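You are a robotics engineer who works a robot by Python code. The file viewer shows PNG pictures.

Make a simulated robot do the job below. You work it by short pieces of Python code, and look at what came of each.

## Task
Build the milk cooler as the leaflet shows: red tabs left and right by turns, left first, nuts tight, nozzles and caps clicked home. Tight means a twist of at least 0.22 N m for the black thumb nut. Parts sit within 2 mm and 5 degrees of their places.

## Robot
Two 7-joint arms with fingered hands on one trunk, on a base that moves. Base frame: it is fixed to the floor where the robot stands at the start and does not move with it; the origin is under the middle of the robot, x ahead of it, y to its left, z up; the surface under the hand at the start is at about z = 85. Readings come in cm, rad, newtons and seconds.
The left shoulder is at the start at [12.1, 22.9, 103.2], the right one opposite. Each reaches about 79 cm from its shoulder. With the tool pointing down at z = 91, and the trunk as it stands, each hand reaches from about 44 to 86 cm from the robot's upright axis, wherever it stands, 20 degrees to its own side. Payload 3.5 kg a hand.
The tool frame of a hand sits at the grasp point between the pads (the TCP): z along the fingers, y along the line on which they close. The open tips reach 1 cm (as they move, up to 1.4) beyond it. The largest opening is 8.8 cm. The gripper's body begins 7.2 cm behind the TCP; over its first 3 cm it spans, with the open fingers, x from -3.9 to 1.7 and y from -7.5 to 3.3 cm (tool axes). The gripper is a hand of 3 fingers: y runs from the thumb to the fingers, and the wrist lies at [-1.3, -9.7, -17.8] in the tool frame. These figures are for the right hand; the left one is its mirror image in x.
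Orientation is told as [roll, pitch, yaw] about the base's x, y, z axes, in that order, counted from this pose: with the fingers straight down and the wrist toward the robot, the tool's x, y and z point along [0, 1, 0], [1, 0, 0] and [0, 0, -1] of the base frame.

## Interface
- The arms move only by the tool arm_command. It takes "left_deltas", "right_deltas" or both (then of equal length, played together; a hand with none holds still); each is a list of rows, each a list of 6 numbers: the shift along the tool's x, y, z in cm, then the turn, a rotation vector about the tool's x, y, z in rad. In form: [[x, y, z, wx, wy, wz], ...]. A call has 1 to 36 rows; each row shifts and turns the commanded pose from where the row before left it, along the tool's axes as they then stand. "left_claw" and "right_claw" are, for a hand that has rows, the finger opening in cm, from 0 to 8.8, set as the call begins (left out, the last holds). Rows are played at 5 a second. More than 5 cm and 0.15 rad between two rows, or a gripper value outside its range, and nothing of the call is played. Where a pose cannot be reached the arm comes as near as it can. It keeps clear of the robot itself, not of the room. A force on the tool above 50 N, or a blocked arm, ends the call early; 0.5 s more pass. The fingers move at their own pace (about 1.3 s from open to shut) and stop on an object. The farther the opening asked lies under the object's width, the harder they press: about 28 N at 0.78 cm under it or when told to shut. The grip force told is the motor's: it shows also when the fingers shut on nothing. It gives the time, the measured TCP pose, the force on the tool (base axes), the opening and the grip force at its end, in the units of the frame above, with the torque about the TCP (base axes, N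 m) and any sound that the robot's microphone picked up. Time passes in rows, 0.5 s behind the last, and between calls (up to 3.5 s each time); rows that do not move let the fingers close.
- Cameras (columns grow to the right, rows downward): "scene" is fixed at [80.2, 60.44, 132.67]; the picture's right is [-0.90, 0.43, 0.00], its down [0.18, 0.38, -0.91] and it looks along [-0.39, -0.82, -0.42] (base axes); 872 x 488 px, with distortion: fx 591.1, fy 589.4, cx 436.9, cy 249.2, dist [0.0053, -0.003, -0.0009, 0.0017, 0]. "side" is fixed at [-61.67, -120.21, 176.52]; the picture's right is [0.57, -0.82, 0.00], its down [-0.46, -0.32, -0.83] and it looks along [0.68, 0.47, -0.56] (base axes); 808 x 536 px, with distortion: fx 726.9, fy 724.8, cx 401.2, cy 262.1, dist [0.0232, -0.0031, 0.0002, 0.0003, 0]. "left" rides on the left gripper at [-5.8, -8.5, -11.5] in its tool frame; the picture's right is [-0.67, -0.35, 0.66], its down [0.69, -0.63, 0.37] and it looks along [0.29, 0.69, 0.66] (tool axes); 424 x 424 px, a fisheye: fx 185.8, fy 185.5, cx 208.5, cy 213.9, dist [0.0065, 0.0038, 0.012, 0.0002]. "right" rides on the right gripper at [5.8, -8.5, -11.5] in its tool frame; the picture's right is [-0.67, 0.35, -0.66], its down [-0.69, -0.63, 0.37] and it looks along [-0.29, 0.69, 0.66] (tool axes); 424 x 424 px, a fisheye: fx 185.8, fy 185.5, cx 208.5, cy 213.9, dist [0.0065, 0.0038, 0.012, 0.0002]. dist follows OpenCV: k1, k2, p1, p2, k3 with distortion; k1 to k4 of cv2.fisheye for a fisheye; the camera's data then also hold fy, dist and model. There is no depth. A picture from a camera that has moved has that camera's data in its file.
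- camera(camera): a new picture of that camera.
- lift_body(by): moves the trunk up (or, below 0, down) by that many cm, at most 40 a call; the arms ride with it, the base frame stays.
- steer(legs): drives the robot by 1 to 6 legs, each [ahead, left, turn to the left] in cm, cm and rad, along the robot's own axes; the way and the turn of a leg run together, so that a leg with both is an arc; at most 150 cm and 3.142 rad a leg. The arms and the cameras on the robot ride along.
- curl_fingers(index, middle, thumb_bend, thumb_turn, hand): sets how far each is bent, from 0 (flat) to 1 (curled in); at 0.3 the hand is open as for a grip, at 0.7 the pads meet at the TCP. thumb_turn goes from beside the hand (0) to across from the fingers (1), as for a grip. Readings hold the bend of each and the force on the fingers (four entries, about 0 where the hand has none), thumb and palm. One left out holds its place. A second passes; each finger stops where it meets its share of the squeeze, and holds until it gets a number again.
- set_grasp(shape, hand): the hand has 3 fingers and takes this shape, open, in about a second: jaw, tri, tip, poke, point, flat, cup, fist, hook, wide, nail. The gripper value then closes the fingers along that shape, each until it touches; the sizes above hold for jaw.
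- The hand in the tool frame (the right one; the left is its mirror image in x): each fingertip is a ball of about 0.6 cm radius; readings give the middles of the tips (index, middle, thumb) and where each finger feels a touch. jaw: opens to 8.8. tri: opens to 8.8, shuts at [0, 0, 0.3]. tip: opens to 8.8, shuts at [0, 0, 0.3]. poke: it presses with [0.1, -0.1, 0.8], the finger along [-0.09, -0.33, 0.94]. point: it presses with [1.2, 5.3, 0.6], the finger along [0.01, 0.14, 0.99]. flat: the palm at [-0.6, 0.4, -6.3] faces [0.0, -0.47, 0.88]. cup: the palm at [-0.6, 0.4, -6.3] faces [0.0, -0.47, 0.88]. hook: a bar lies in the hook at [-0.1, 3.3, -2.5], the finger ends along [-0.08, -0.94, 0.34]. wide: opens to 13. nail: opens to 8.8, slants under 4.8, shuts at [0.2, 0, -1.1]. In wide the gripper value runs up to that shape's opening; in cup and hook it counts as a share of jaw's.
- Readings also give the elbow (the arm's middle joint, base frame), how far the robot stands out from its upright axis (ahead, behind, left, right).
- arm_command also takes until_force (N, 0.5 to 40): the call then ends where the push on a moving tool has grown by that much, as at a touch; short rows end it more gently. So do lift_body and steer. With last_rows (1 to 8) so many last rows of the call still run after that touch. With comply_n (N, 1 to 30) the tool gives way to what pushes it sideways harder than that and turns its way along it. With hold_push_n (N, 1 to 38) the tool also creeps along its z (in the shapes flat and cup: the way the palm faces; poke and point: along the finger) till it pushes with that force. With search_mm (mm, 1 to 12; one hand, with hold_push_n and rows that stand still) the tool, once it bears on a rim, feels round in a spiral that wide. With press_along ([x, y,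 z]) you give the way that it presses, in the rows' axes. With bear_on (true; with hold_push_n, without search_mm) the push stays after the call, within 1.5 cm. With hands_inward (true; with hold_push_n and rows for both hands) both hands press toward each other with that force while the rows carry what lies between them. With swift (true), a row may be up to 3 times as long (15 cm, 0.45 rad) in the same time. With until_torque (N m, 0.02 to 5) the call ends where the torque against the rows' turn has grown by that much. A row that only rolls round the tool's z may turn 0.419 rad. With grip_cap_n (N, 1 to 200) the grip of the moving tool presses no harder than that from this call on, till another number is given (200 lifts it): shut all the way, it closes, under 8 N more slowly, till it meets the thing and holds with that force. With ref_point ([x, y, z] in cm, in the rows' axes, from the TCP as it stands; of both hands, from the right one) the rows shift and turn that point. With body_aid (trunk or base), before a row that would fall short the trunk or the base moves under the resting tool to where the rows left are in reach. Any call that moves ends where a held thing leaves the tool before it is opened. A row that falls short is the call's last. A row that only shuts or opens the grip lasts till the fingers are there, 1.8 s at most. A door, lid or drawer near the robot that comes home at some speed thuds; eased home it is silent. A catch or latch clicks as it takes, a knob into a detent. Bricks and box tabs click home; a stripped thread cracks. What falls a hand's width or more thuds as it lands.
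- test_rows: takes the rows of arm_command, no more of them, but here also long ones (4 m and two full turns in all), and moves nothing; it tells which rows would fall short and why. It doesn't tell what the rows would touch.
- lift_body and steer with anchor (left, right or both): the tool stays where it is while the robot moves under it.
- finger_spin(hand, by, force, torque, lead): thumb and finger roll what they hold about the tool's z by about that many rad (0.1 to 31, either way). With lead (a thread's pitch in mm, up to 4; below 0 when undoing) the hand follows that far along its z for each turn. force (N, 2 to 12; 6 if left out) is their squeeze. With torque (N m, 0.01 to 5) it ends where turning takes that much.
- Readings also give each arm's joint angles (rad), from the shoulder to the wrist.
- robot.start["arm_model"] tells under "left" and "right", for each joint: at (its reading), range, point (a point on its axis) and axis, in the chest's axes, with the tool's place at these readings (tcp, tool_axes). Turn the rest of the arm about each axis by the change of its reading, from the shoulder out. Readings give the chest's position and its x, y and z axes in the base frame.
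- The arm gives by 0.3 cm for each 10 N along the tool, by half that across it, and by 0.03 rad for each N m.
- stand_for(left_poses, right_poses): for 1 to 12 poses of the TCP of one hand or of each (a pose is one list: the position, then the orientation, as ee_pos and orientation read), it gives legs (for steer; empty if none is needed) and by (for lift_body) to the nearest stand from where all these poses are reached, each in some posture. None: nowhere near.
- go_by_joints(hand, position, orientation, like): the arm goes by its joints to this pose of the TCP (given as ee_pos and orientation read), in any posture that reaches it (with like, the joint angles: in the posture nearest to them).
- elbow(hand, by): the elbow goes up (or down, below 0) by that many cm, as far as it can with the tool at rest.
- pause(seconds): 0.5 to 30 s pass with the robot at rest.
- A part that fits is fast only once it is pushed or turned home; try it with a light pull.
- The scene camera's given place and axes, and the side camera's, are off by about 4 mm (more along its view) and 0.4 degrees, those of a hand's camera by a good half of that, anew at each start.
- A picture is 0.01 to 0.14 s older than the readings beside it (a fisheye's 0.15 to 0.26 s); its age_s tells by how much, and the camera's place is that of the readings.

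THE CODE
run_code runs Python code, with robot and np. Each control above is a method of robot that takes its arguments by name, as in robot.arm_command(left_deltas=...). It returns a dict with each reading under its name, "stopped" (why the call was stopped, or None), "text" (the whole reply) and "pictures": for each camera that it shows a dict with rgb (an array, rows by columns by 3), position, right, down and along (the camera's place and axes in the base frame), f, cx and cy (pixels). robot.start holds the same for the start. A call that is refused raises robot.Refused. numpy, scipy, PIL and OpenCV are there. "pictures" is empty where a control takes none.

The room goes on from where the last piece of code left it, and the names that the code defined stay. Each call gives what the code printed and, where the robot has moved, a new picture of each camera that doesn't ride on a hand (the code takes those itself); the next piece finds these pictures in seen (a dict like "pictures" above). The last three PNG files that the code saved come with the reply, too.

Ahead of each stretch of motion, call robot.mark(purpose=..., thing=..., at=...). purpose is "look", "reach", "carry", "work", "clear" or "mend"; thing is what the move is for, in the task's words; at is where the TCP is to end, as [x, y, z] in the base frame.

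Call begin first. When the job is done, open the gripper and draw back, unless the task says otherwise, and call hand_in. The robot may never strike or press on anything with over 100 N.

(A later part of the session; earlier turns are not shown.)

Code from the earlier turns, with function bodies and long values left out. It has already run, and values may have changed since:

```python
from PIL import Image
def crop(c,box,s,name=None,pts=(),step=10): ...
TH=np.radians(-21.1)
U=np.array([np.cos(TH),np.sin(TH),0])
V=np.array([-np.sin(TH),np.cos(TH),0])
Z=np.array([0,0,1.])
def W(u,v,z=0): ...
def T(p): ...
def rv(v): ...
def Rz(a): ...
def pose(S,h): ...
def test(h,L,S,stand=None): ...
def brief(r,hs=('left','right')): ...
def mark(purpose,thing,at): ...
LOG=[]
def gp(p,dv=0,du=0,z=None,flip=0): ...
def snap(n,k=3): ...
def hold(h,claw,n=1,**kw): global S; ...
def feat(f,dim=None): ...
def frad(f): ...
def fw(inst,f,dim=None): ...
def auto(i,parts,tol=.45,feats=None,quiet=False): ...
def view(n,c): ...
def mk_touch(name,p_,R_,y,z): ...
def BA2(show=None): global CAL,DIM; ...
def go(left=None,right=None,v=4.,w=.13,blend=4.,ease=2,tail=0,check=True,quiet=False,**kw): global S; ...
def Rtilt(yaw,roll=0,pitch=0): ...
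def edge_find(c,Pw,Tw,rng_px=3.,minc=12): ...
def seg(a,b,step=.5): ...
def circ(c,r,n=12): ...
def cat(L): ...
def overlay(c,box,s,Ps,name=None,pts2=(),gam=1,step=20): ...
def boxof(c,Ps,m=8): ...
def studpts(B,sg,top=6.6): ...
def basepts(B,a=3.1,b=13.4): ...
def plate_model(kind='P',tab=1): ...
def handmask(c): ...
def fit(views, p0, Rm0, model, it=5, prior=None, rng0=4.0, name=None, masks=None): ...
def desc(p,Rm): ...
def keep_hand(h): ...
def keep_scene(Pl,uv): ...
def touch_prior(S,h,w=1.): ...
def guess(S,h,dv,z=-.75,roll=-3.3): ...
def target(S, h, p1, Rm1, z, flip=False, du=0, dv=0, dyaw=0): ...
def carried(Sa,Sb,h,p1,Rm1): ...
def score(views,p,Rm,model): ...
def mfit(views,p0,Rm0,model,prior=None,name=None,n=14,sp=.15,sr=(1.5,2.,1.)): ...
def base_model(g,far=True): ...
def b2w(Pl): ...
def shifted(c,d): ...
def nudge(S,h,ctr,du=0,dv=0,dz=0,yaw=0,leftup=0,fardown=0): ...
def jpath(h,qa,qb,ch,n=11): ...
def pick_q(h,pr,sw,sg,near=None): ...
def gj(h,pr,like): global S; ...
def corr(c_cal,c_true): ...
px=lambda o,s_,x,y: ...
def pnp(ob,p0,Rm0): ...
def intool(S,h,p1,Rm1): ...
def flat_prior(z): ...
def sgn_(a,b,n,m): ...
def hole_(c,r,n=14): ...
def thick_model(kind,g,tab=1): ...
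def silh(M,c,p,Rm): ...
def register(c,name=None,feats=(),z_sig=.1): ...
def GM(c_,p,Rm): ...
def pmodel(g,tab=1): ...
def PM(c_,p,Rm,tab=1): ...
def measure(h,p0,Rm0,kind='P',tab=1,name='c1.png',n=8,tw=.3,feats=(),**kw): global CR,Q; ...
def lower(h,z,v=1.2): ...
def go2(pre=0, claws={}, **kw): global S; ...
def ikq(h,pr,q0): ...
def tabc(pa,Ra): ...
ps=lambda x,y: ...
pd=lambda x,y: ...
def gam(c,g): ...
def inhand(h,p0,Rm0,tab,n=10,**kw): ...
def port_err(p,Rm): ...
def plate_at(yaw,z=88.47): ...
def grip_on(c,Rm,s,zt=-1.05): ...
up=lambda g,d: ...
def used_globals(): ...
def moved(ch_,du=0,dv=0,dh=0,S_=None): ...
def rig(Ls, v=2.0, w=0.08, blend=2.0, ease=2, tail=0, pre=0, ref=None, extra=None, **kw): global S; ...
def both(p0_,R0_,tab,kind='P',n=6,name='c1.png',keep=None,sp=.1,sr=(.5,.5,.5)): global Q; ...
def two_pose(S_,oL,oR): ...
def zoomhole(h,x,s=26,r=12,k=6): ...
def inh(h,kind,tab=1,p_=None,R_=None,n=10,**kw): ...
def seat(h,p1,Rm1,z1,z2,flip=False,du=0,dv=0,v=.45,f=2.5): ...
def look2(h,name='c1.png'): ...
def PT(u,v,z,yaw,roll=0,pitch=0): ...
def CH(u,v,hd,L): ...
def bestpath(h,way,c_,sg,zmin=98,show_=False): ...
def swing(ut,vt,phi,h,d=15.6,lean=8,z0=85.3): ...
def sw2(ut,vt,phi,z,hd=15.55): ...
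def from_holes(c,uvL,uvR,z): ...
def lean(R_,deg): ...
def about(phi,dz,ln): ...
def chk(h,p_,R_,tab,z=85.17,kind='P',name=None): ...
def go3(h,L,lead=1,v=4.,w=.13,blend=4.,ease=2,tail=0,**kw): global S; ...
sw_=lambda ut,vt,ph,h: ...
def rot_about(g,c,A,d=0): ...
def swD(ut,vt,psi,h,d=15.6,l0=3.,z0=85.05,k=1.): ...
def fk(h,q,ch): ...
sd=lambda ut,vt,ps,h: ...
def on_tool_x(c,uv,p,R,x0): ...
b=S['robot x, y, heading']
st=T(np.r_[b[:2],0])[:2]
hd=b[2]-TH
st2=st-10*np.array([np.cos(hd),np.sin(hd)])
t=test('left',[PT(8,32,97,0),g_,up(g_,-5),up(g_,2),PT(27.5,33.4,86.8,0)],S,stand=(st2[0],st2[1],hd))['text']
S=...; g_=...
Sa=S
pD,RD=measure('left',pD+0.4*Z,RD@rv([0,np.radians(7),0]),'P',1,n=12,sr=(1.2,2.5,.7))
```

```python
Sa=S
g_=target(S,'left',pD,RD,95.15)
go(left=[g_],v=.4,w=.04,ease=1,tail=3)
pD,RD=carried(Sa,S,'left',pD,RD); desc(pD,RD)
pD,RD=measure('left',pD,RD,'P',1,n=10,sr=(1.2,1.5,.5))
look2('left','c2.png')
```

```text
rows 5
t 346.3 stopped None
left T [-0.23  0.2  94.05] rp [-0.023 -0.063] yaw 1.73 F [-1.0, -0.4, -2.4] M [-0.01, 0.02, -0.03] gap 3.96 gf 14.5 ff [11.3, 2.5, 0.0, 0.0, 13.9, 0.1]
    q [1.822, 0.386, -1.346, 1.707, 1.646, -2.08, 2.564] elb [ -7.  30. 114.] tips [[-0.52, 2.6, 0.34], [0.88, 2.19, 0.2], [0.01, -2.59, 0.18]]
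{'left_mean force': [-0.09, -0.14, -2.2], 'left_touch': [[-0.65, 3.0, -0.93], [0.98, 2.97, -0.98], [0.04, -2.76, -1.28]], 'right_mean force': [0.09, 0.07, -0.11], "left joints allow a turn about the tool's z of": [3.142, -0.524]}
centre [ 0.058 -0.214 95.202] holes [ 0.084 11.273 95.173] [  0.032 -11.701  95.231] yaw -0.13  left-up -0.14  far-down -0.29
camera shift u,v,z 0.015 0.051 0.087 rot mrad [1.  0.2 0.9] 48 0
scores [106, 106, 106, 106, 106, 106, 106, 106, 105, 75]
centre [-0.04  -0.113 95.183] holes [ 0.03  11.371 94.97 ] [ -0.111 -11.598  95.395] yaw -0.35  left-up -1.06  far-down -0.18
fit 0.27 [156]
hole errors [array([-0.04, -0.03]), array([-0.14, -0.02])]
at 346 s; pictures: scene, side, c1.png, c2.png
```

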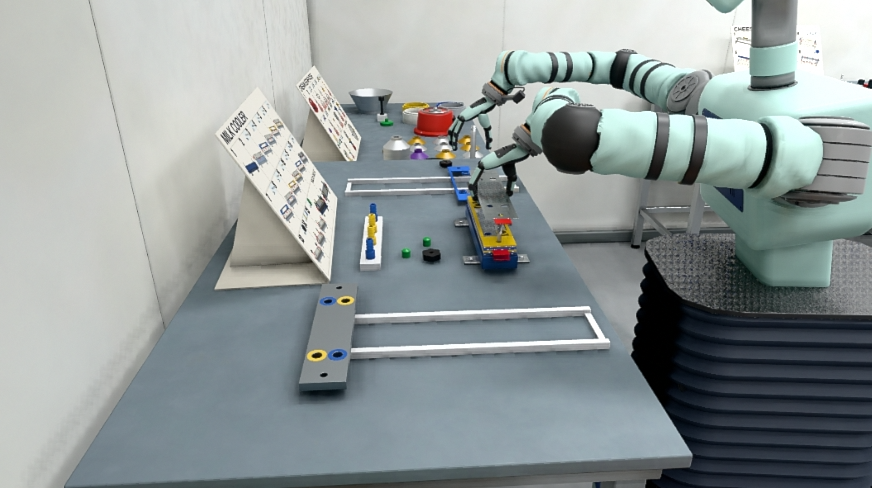

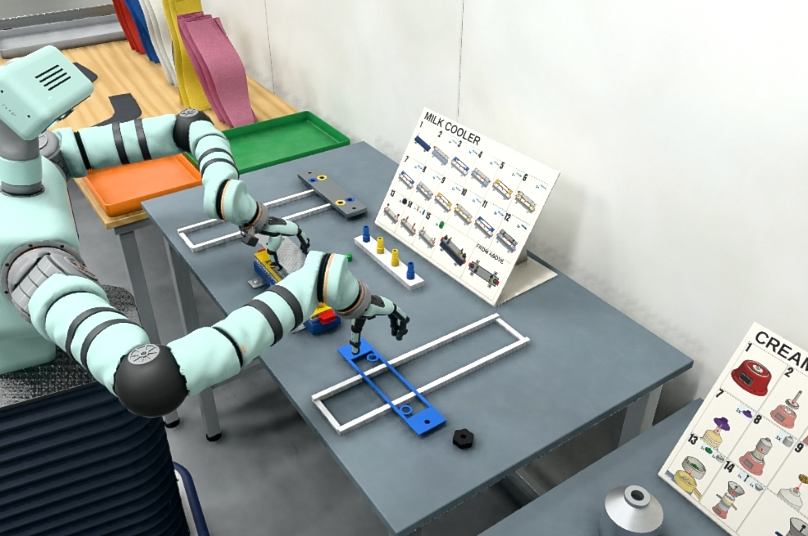

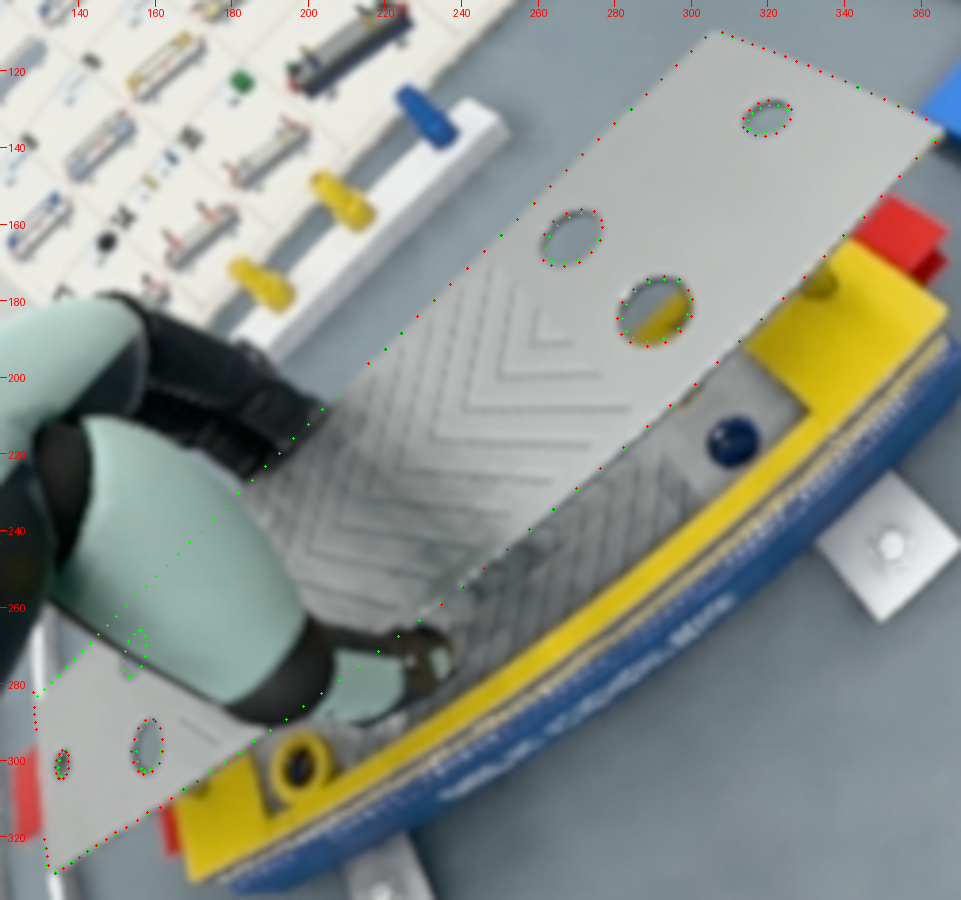

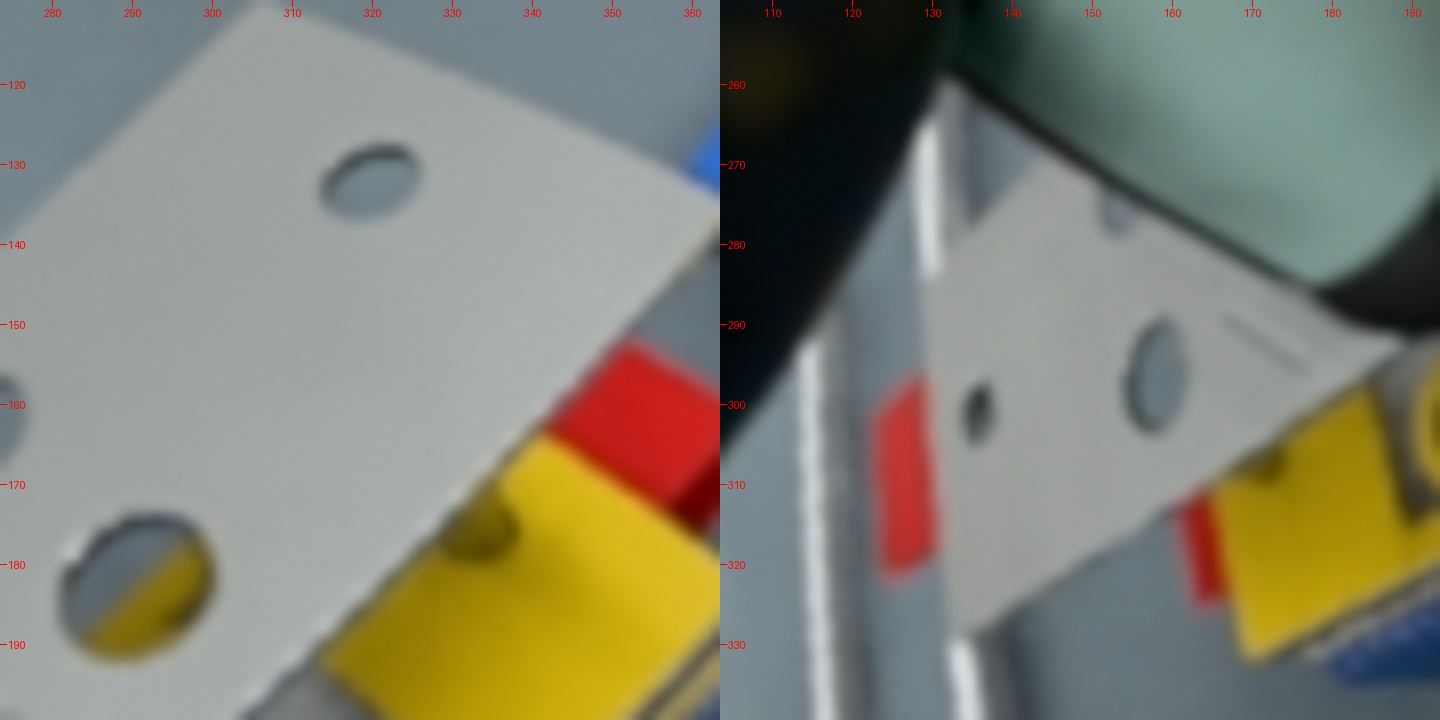

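```python
Sa=S
seat('left',pD,RD,95.08,93.9,v=.35,f=3)
pD,RD=carried(Sa,S,'left',pD,RD); desc(pD,RD)
look2('left')
```

```text
rows 6
t 347.9 stopped None
left T [-0.01  0.27 92.73] rp [-0.004 -0.063] yaw 1.5 F [0.7, -0.3, -2.4] M [-0.04, 0.02, -0.02] gap 3.96 gf 14.2 ff [11.3, 2.5, 0.0, 0.0, 13.7, 0.0]
    q [1.805, 0.372, -1.365, 1.693, 1.625, -2.072, 2.557] elb [ -7.  30. 113.] tips [[-0.52, 2.6, 0.34], [0.88, 2.19, 0.2], [0.01, -2.59, 0.18]]
{'left_touch': [[-0.58, 3.1, -0.94], [0.97, 2.98, -0.97], [-0.01, -2.82, -1.36]], "left joints allow a turn about the tool's z of": [3.316, -0.524]}
centre [ 0.181 -0.071 93.857] holes [ 0.284 11.415 93.862] [  0.079 -11.558  93.851] yaw -0.51  left-up 0.03  far-down -0.14
at 348 s; pictures: scene, side, c1.png
```

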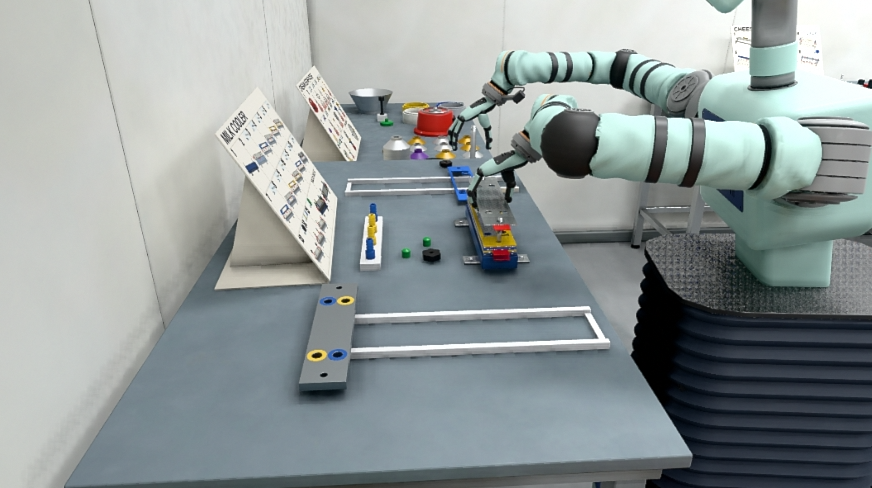

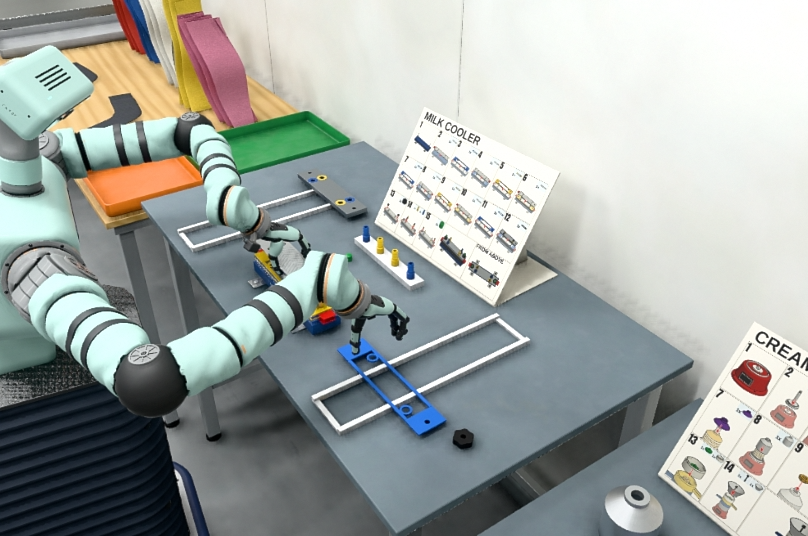

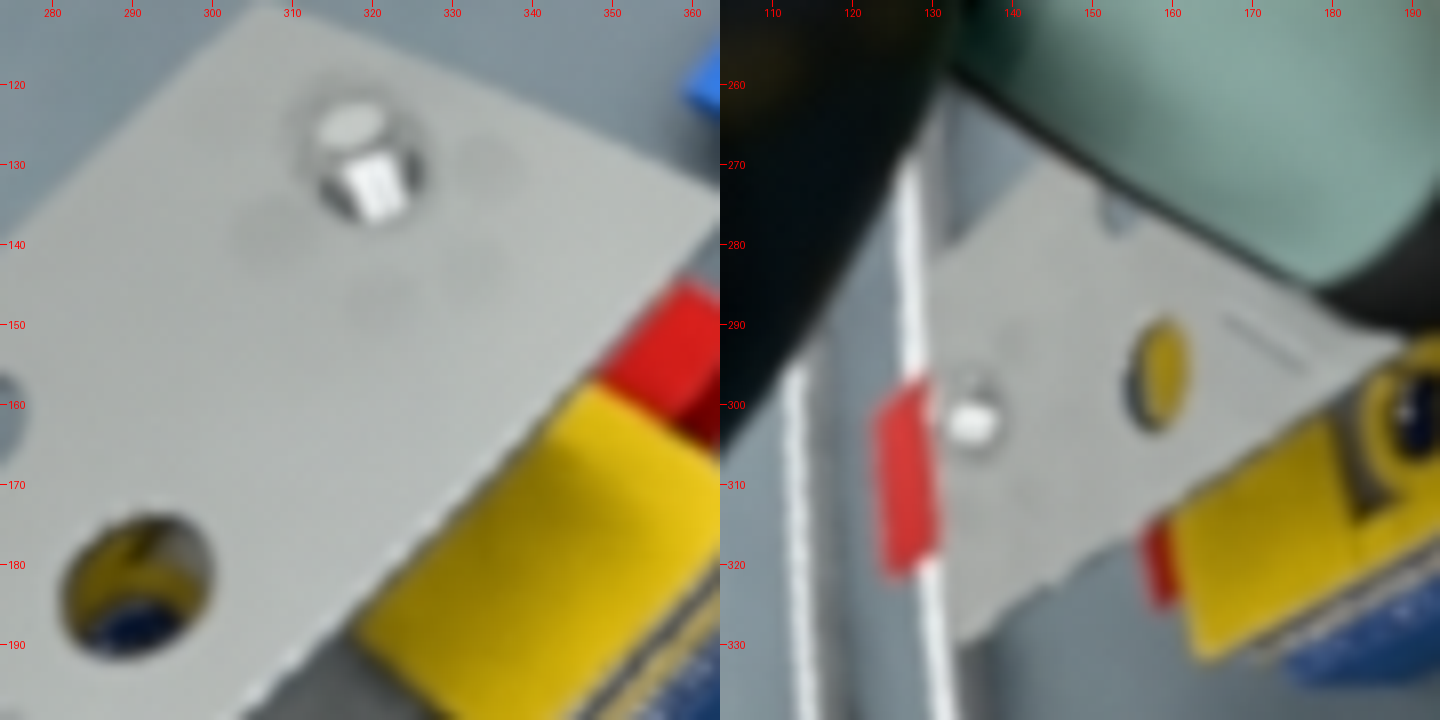

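```python
lower('left',91.15)
mark('clear','last plate, tab left',W(0,0,91.15))
hold('left',6.8,1)
r=snap('left'); Image.fromarray(r['rgb']).resize((1060,1060),Image.BICUBIC).save('b.png')
c=snap('scene'); crop(c,(450,160,550,280),8,'a.png',step=0)
```

```text
rows 3
t 349.0 stopped None
left T [-0.02  0.3  91.07] rp [-0.006 -0.063] yaw 1.62 F [-0.1, 0.6, -2.6] M [-0.02, 0.01, -0.04] gap 3.95 gf 14.5 ff [11.4, 2.6, 0.0, 0.1, 13.7, 0.0]
    q [1.777, 0.361, -1.382, 1.689, 1.585, -2.054, 2.559] elb [ -7.  30. 112.] tips [[-0.52, 2.6, 0.34], [0.88, 2.19, 0.2], [0.01, -2.59, 0.18]]
{'left_touch': [[-0.55, 3.02, -1.01], [0.96, 2.97, -1.0], [-0.02, -2.85, -1.29]], "left joints allow a turn about the tool's z of": [3.316, -0.524]}
t 350.6 stopped None
left T [ 0.01  0.34 91.08] rp [-0.005 -0.062] yaw 1.56 F [0.5, 0.0, 0.0] M [-0.01, -0.02, -0.01] gap 6.58 gf 0.1 ff [0.0, 0.0, 0.0, 0.0, 0.0, 0.1]
    q [1.775, 0.361, -1.382, 1.688, 1.583, -2.054, 2.557] elb [ -7.  30. 112.] tips [[-0.57, 3.99, 0.27], [0.86, 3.99, 0.35], [-0.01, -4.14, 0.2]]
{'left_mean force': [0.21, -0.24, -1.06], 'right_mean force': [0.15, -0.04, -0.13], "left joints allow a turn about the tool's z of": [3.316, -0.524]}
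at 351 s; pictures: scene, side, b.png, a.png
```

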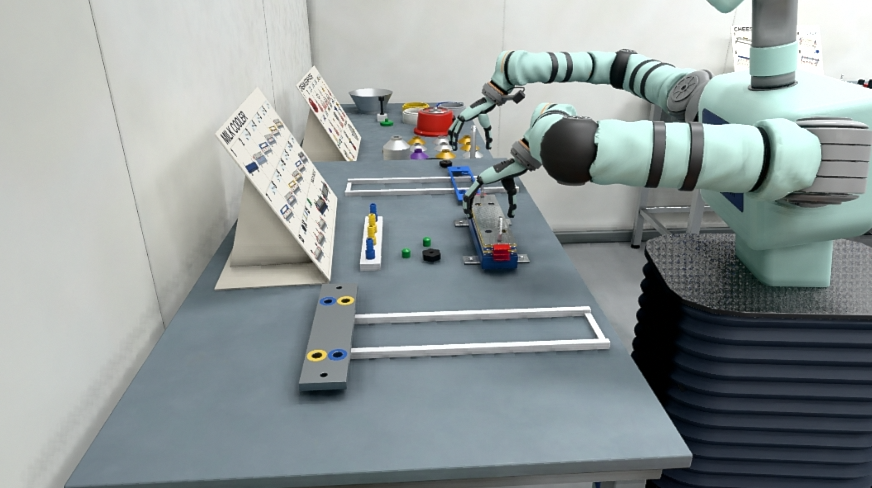

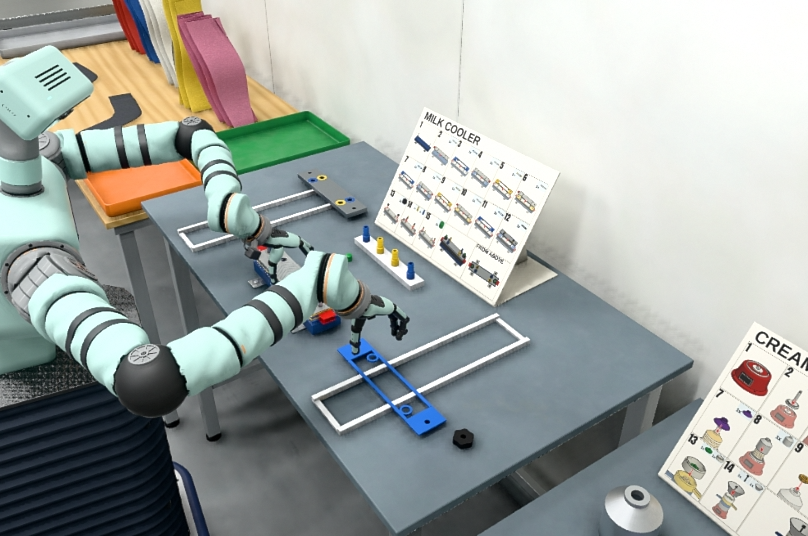

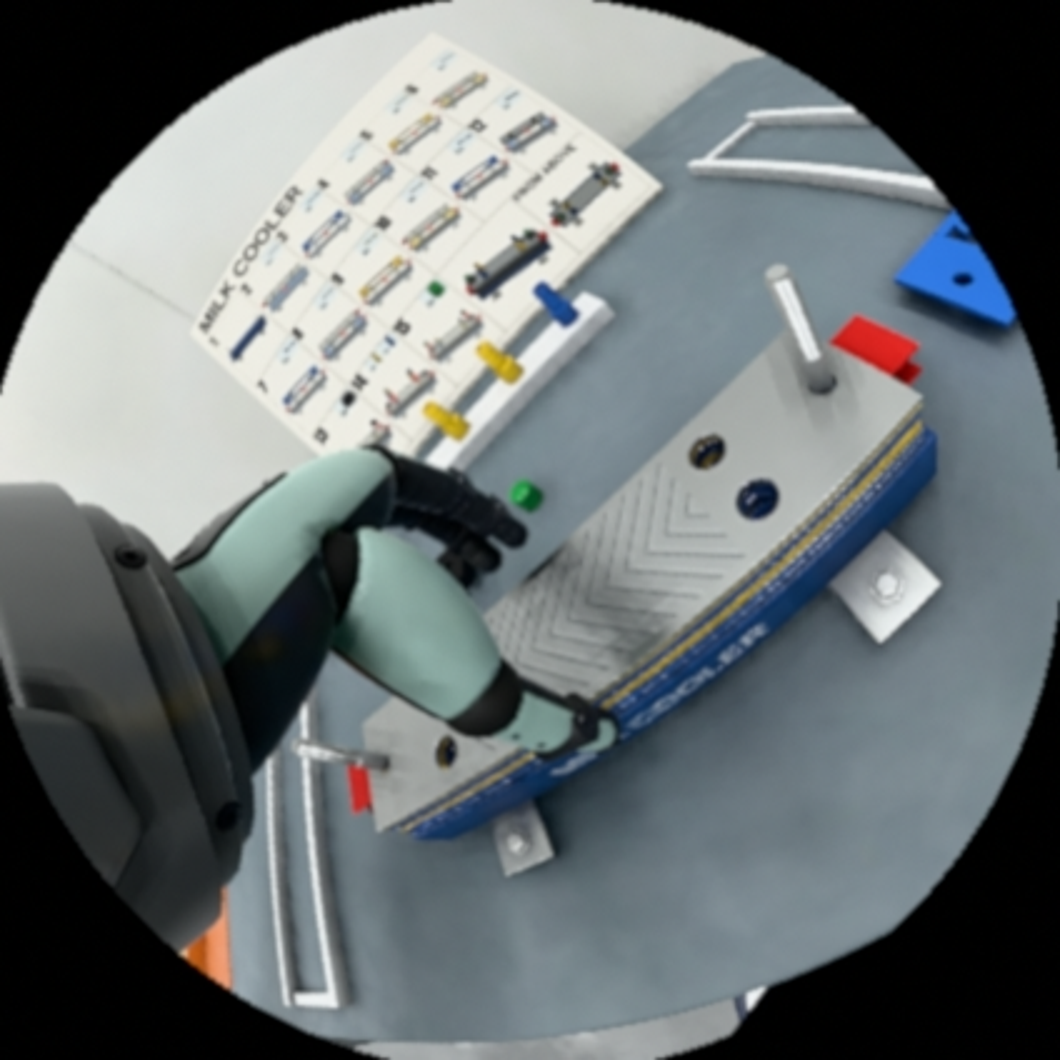

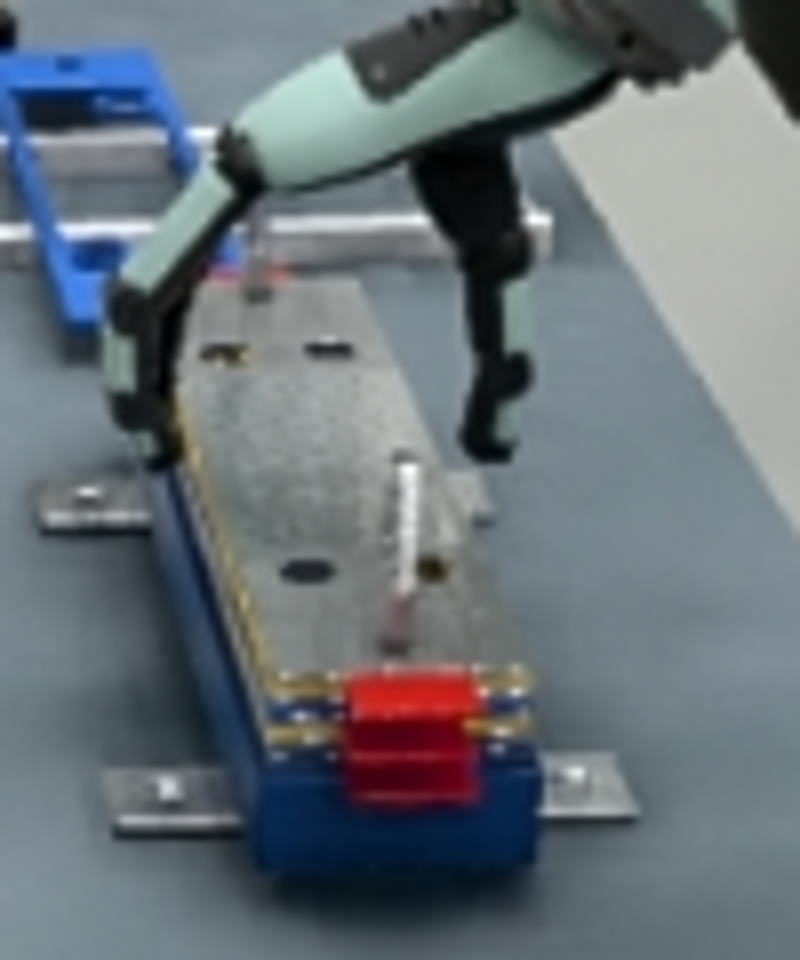

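```python
for r_ in LOG:
    if 34<r_['time_s']<52 and 'right_ee_pos' in r_:
        print(r_['time_s'],T(r_['right_ee_pos']).round(2),r_['right_orientation'],'gap',r_['right_finger_gap'],r_['right_gripper_force'],np.array(r_['right_finger forces'])[[0,1,4]],r_.get('right_touch'))
p_,R_=pose(S,'left')
gT=PT(27.0,33.4,92,-0.15)
g_=PT(1.15,-33.5,86.08,0.9,-1.5)
mark('reach','last blue gasket',g_[0])
go(left=[(p_+5.5*Z+1*U,R_),PT(10,14,97.5,0),gT],right=[up(g_,4),up(g_,0.8)],v=4.5,blend=3,ease=2,tail=2,right_claw=7.0,left_claw=7.2,grip_cap_n=5)
pG,RG,o_=chk('right',W(1.21,-33.49,86.5),Rz(TH+np.radians(.9)),1,z=86.5,kind='G',name='c1.png')
```

```text
35.2 [  0.64 -33.39  96.22] [0.001, 0.003, -0.369] gap 6.63 0.1 [0.1 0.  0.1] None
39.4 [  0.63 -33.34  96.29] [0.001, 0.003, -0.369] gap 6.63 0.0 [0.1 0.  0.1] None
42.3 [ 16.45 -33.64  92.4 ] [0.003, -0.002, -0.365] gap 6.63 0.1 [0.  0.  0.1] None
45.2 [ 16.66 -33.97  86.29] [-0.005, 0.001, -0.367] gap 6.95 0.0 [0. 0. 0.] None
46.9 [ 16.65 -33.98  86.31] [-0.005, 0.001, -0.367] gap 2.95 0.0 [0. 0. 0.] None
49.0 [ 19.76 -32.92  86.09] [0.002, -0.003, -0.16] gap 7.63 0.0 [0. 0. 0.] None
50.4 [ 19.67 -32.76  86.31] [-0.005, -0.045, -0.158] gap 6.65 0.1 [0.  0.  1.1] [None, None, [0.31, -4.33, 0.92]]
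51.6 [ 19.68 -32.85  86.21] [-0.005, -0.046, -0.161] gap 5.26 5.1 [2.4 0.2 5. ] [[0.63, 2.84, -0.41], None, [0.12, -3.21, 0.27]]
rows 13
t 354.2 stopped None
left T [26.71 33.56 92.08] rp [0.001 0.003] yaw 0.13 F [0.6, 0.0, 0.6] M [-0.03, 0.02, -0.01] gap 6.93 gf 0.0 ff [0.0, 0.1, 0.0, 0.0, 0.0, 0.0]
    q [1.428, 0.918, -0.977, 1.114, 1.401, -1.344, 1.059] elb [ -8.  49. 108.] tips [[-0.52, 4.13, 0.29], [0.93, 4.21, 0.28], [0.01, -4.3, 0.27]]
right T [  1.06 -33.59  86.91] rp [ 0.002 -0.023] yaw 1.05 F [0.3, -0.1, -0.3] M [-0.01, 0.0, -0.01] gap 7.08 gf 0.0 ff [0.0, 0.1, 0.0, 0.0, 0.1, 0.0]
    q [0.719, 1.475, -0.595, 1.709, 1.559, -0.963, 0.578] elb [-38. -39. 108.] tips [[0.48, 4.13, 0.5], [-0.83, 4.12, 0.29], [-0.06, -4.25, 0.19]]
{'left_mean force': [0.15, 0.22, 0.04], 'right_mean force': [-0.01, 0.24, -0.27], "left joints allow a turn about the tool's z of": [0.873, -1.047], "right joints allow a turn about the tool's z of": [1.745, -2.094]}
scores [79, 79, 79, 79, 47]
centre [  1.226 -33.473  86.301] holes [  1.063 -21.987  86.287] [  1.388 -44.958  86.315] yaw 0.81  left-up -0.07  far-down -0.04
fit 0.06 [82]
in tool: centre [0.112 0.15  0.613] long axis [1.    0.004 0.003] across [-0.004  1.     0.022]
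at 354 s; pictures: scene, side, c1.png
```

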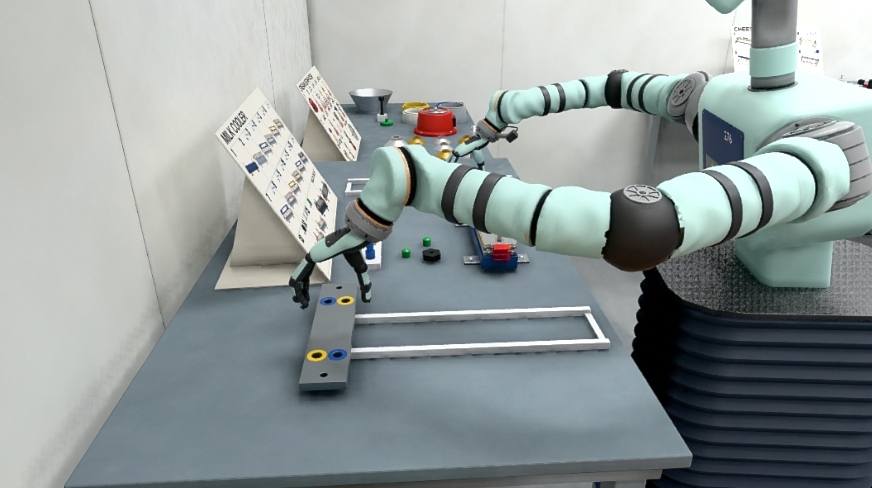

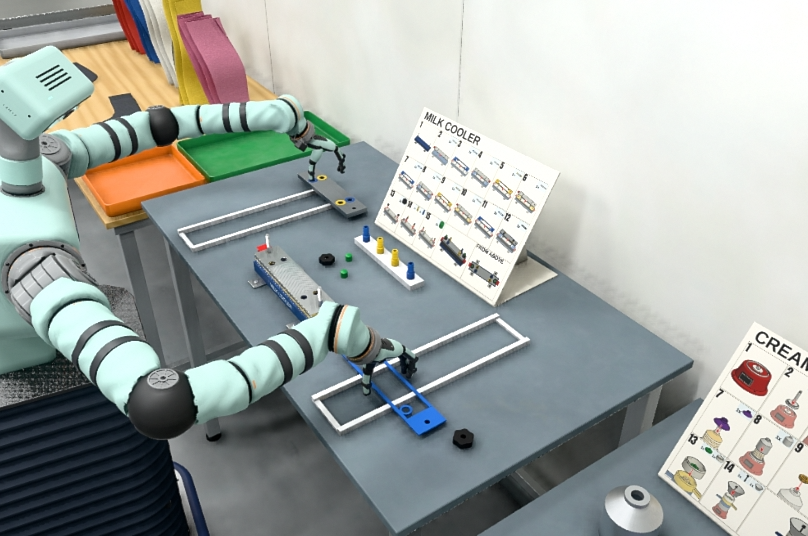

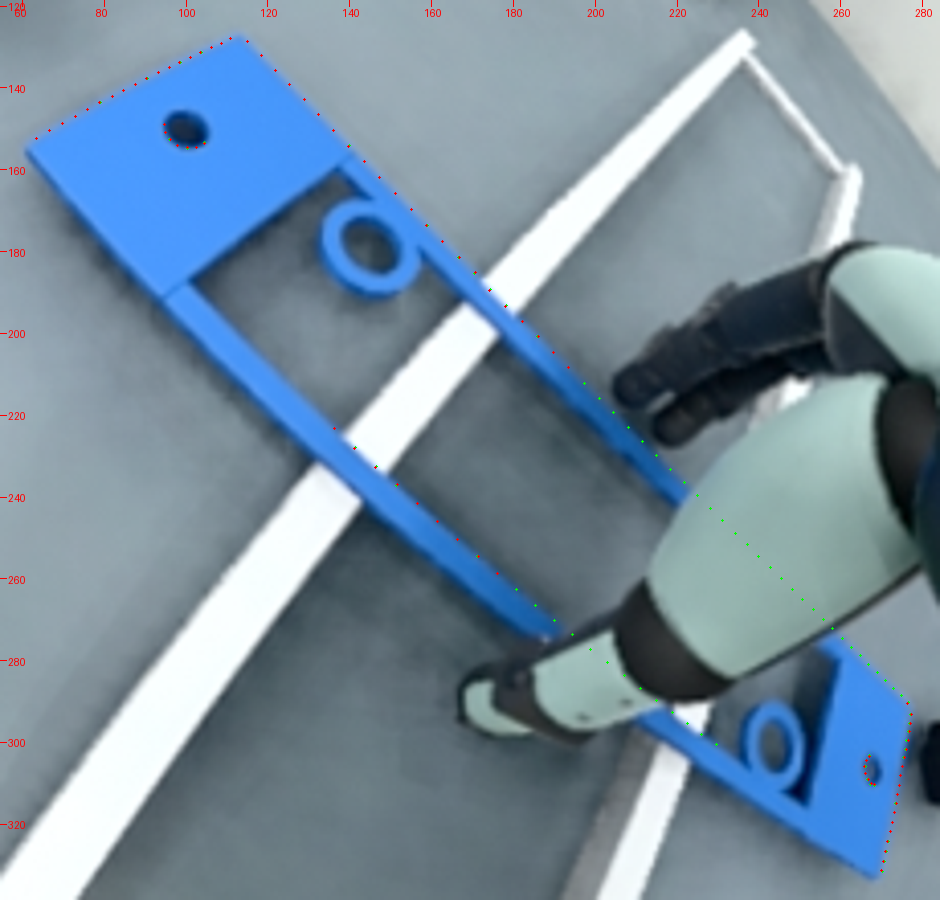

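```python
S=robot.arm_command(right_deltas=[[0.08,0.05,0.5,0,0,0],[0.06,0.03,0.42,0,0,0]]); LOG.append(S); brief(S,['right'])
hold('right',4.2,3,grip_cap_n=5)
```

```text
t 354.8 stopped None
right T [  1.18 -33.53  86.05] rp [ 0.002 -0.02 ] yaw 0.99 F [0.3, -0.1, 1.2] M [0.02, 0.07, 0.01] gap 7.1 gf 0.0 ff [0.0, 0.1, 0.1, 0.0, 1.0, 0.0]
    q [0.714, 1.456, -0.602, 1.698, 1.536, -0.953, 0.576] elb [-38. -39. 108.] tips [[0.48, 4.13, 0.5], [-0.83, 4.12, 0.29], [-0.06, -4.25, 0.19]]
{'right_touch': [None, None, [0.14, -4.46, 0.87]], "right joints allow a turn about the tool's z of": [1.745, -1.92]}
t 356.2 stopped None
right T [  1.16 -33.38  86.06] rp [ 0.002 -0.018] yaw 0.99 F [-1.3, 0.1, 2.4] M [0.02, 0.13, 0.01] gap 4.89 gf 4.6 ff [2.7, 0.5, 0.0, 0.0, 6.1, 0.1]
    q [0.716, 1.456, -0.604, 1.7, 1.539, -0.956, 0.578] elb [-38. -39. 108.] tips [[0.56, 2.98, 0.45], [-0.84, 2.71, 0.31], [0.01, -3.3, 0.28]]
{'left_mean force': [-0.08, 0.04, -0.08], 'right_mean force': [-0.6, 0.15, 1.71], 'right_touch': [[0.55, 2.78, -0.37], [-0.88, 2.9, -0.51], [0.13, -3.28, 0.22]], "right joints allow a turn about the tool's z of": [1.745, -1.92]}
at 356 s; pictures: scene, side
```

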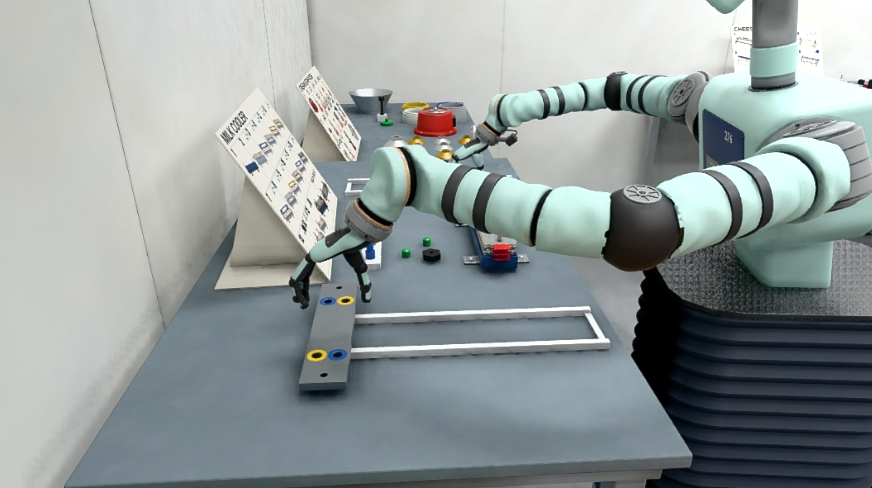

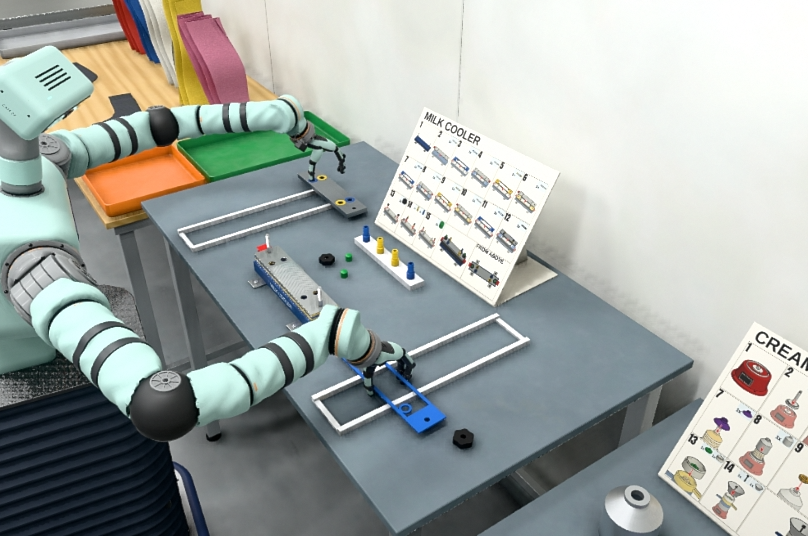

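```python
p_,R_=pose(S,'right')
mark('carry','last blue gasket',W(0,0,95.5))
go(right=[(p_+4*Z,R_)],v=1.3,ease=1,tail=2,right_claw=3.7,grip_cap_n=6)
pG,RG=inh('right','G',n=16,sr=(3.,3.,1.))
```

```text
rows 5
t 357.7 stopped None
right T [  1.35 -33.36  90.02] rp [ 0.002 -0.022] yaw 1.05 F [0.2, 0.2, 0.1] M [-0.01, -0.01, -0.02] gap 4.36 gf 6.3 ff [5.3, 0.5, 0.0, 0.0, 5.7, 0.0]
    q [0.766, 1.511, -0.579, 1.723, 1.63, -1.026, 0.59] elb [-37. -40. 109.] tips [[0.44, 2.88, 0.29], [-0.89, 2.36, 0.37], [0.03, -3.06, 0.15]]
{'left_mean force': [-0.44, 0.12, -0.09], 'right_mean force': [-0.07, 0.36, -0.24], 'right_touch': [[0.57, 3.08, -0.84], None, [0.11, -2.82, -0.54]], "right joints allow a turn about the tool's z of": [1.571, -1.92]}
scores [67, 67, 67, 67, 66, 51, 50, 44, 36, 35, 34, 34, 34, 22, 15, 8]
centre [  1.203 -33.625  90.978] holes [  0.755 -22.151  90.653] [  1.652 -45.098  91.302] yaw 2.24  left-up -1.62  far-down -3.88
fit 0.1 [79]
in tool: centre [-0.26  -0.131 -0.961] long axis [ 0.999 -0.021  0.03 ] across [ 0.023  0.999 -0.046]
at 358 s; pictures: scene, side, c1.png
```

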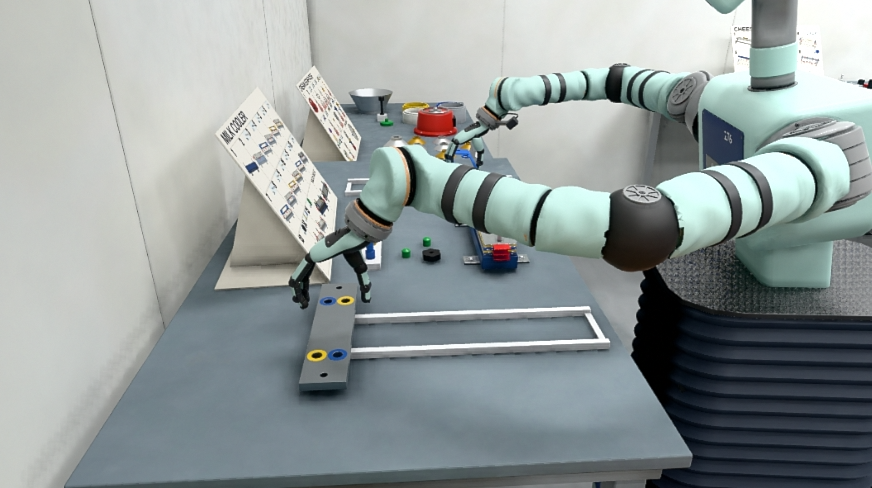

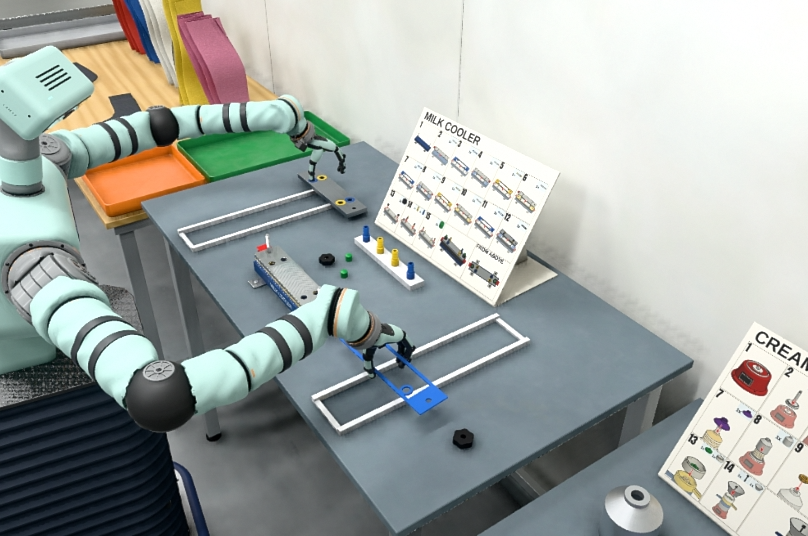

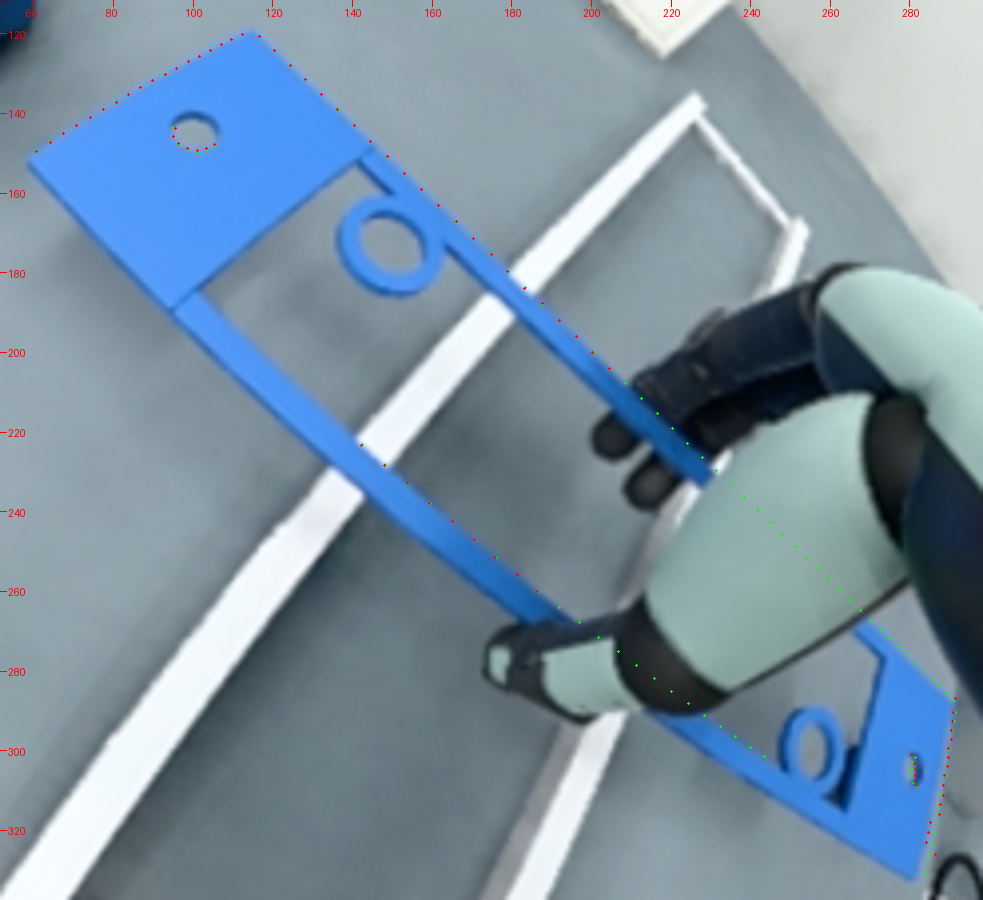

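```python
Sa=S; p_,R_=pose(S,'right')
g_=target(S,'right',pG,RG,95.6)
go(right=[(p_+7*Z+2*V,g_[1]),(g_[0]+1.8*Z-10*V,g_[1]),g_],v=3.5,w=.1,blend=3,ease=3,tail=3)
pG,RG=carried(Sa,S,'right',pG,RG)
pG,RG=measure('right',pG,RG,'G',1,n=12,sr=(2.,1.5,.7))
```

```text
rows 14
t 361.8 stopped None
right T [-0.01  0.18 94.52] rp [0.026 0.042] yaw -1.36 F [-0.2, -1.4, -0.3] M [-0.01, -0.01, -0.02] gap 4.39 gf 6.1 ff [5.3, 0.3, 0.1, 0.1, 5.7, 0.0]
    q [1.466, 0.918, -1.031, 2.093, 1.58, -1.871, 1.922] elb [-19. -28. 109.] tips [[0.44, 2.88, 0.29], [-0.89, 2.36, 0.37], [-0.03, -2.96, 0.31]]
{'left_mean force': [0.1, -0.14, 0.07], 'right_mean force': [0.15, 0.1, -0.4], 'right_touch': [[0.63, 3.04, -0.72], None, [-0.06, -2.77, -0.49]], "right joints allow a turn about the tool's z of": [1.571, -2.269]}
camera shift u,v,z 0.026 -0.008 -0.065 rot mrad [ 1.3 -0.6 -1. ] 48 0
scores [73, 73, 73, 73, 73, 73, 73, 73, 73, 73, 73, 29]
centre [ 0.157  0.144 95.399] holes [ 0.073 11.631 95.297] [  0.241 -11.342  95.502] yaw 0.42  left-up -0.51  far-down -1.34
fit 0.07 [80]
hole errors [array([0.01, 0.23]), array([0.21, 0.23])]
at 362 s; pictures: scene, side, c1.png
```

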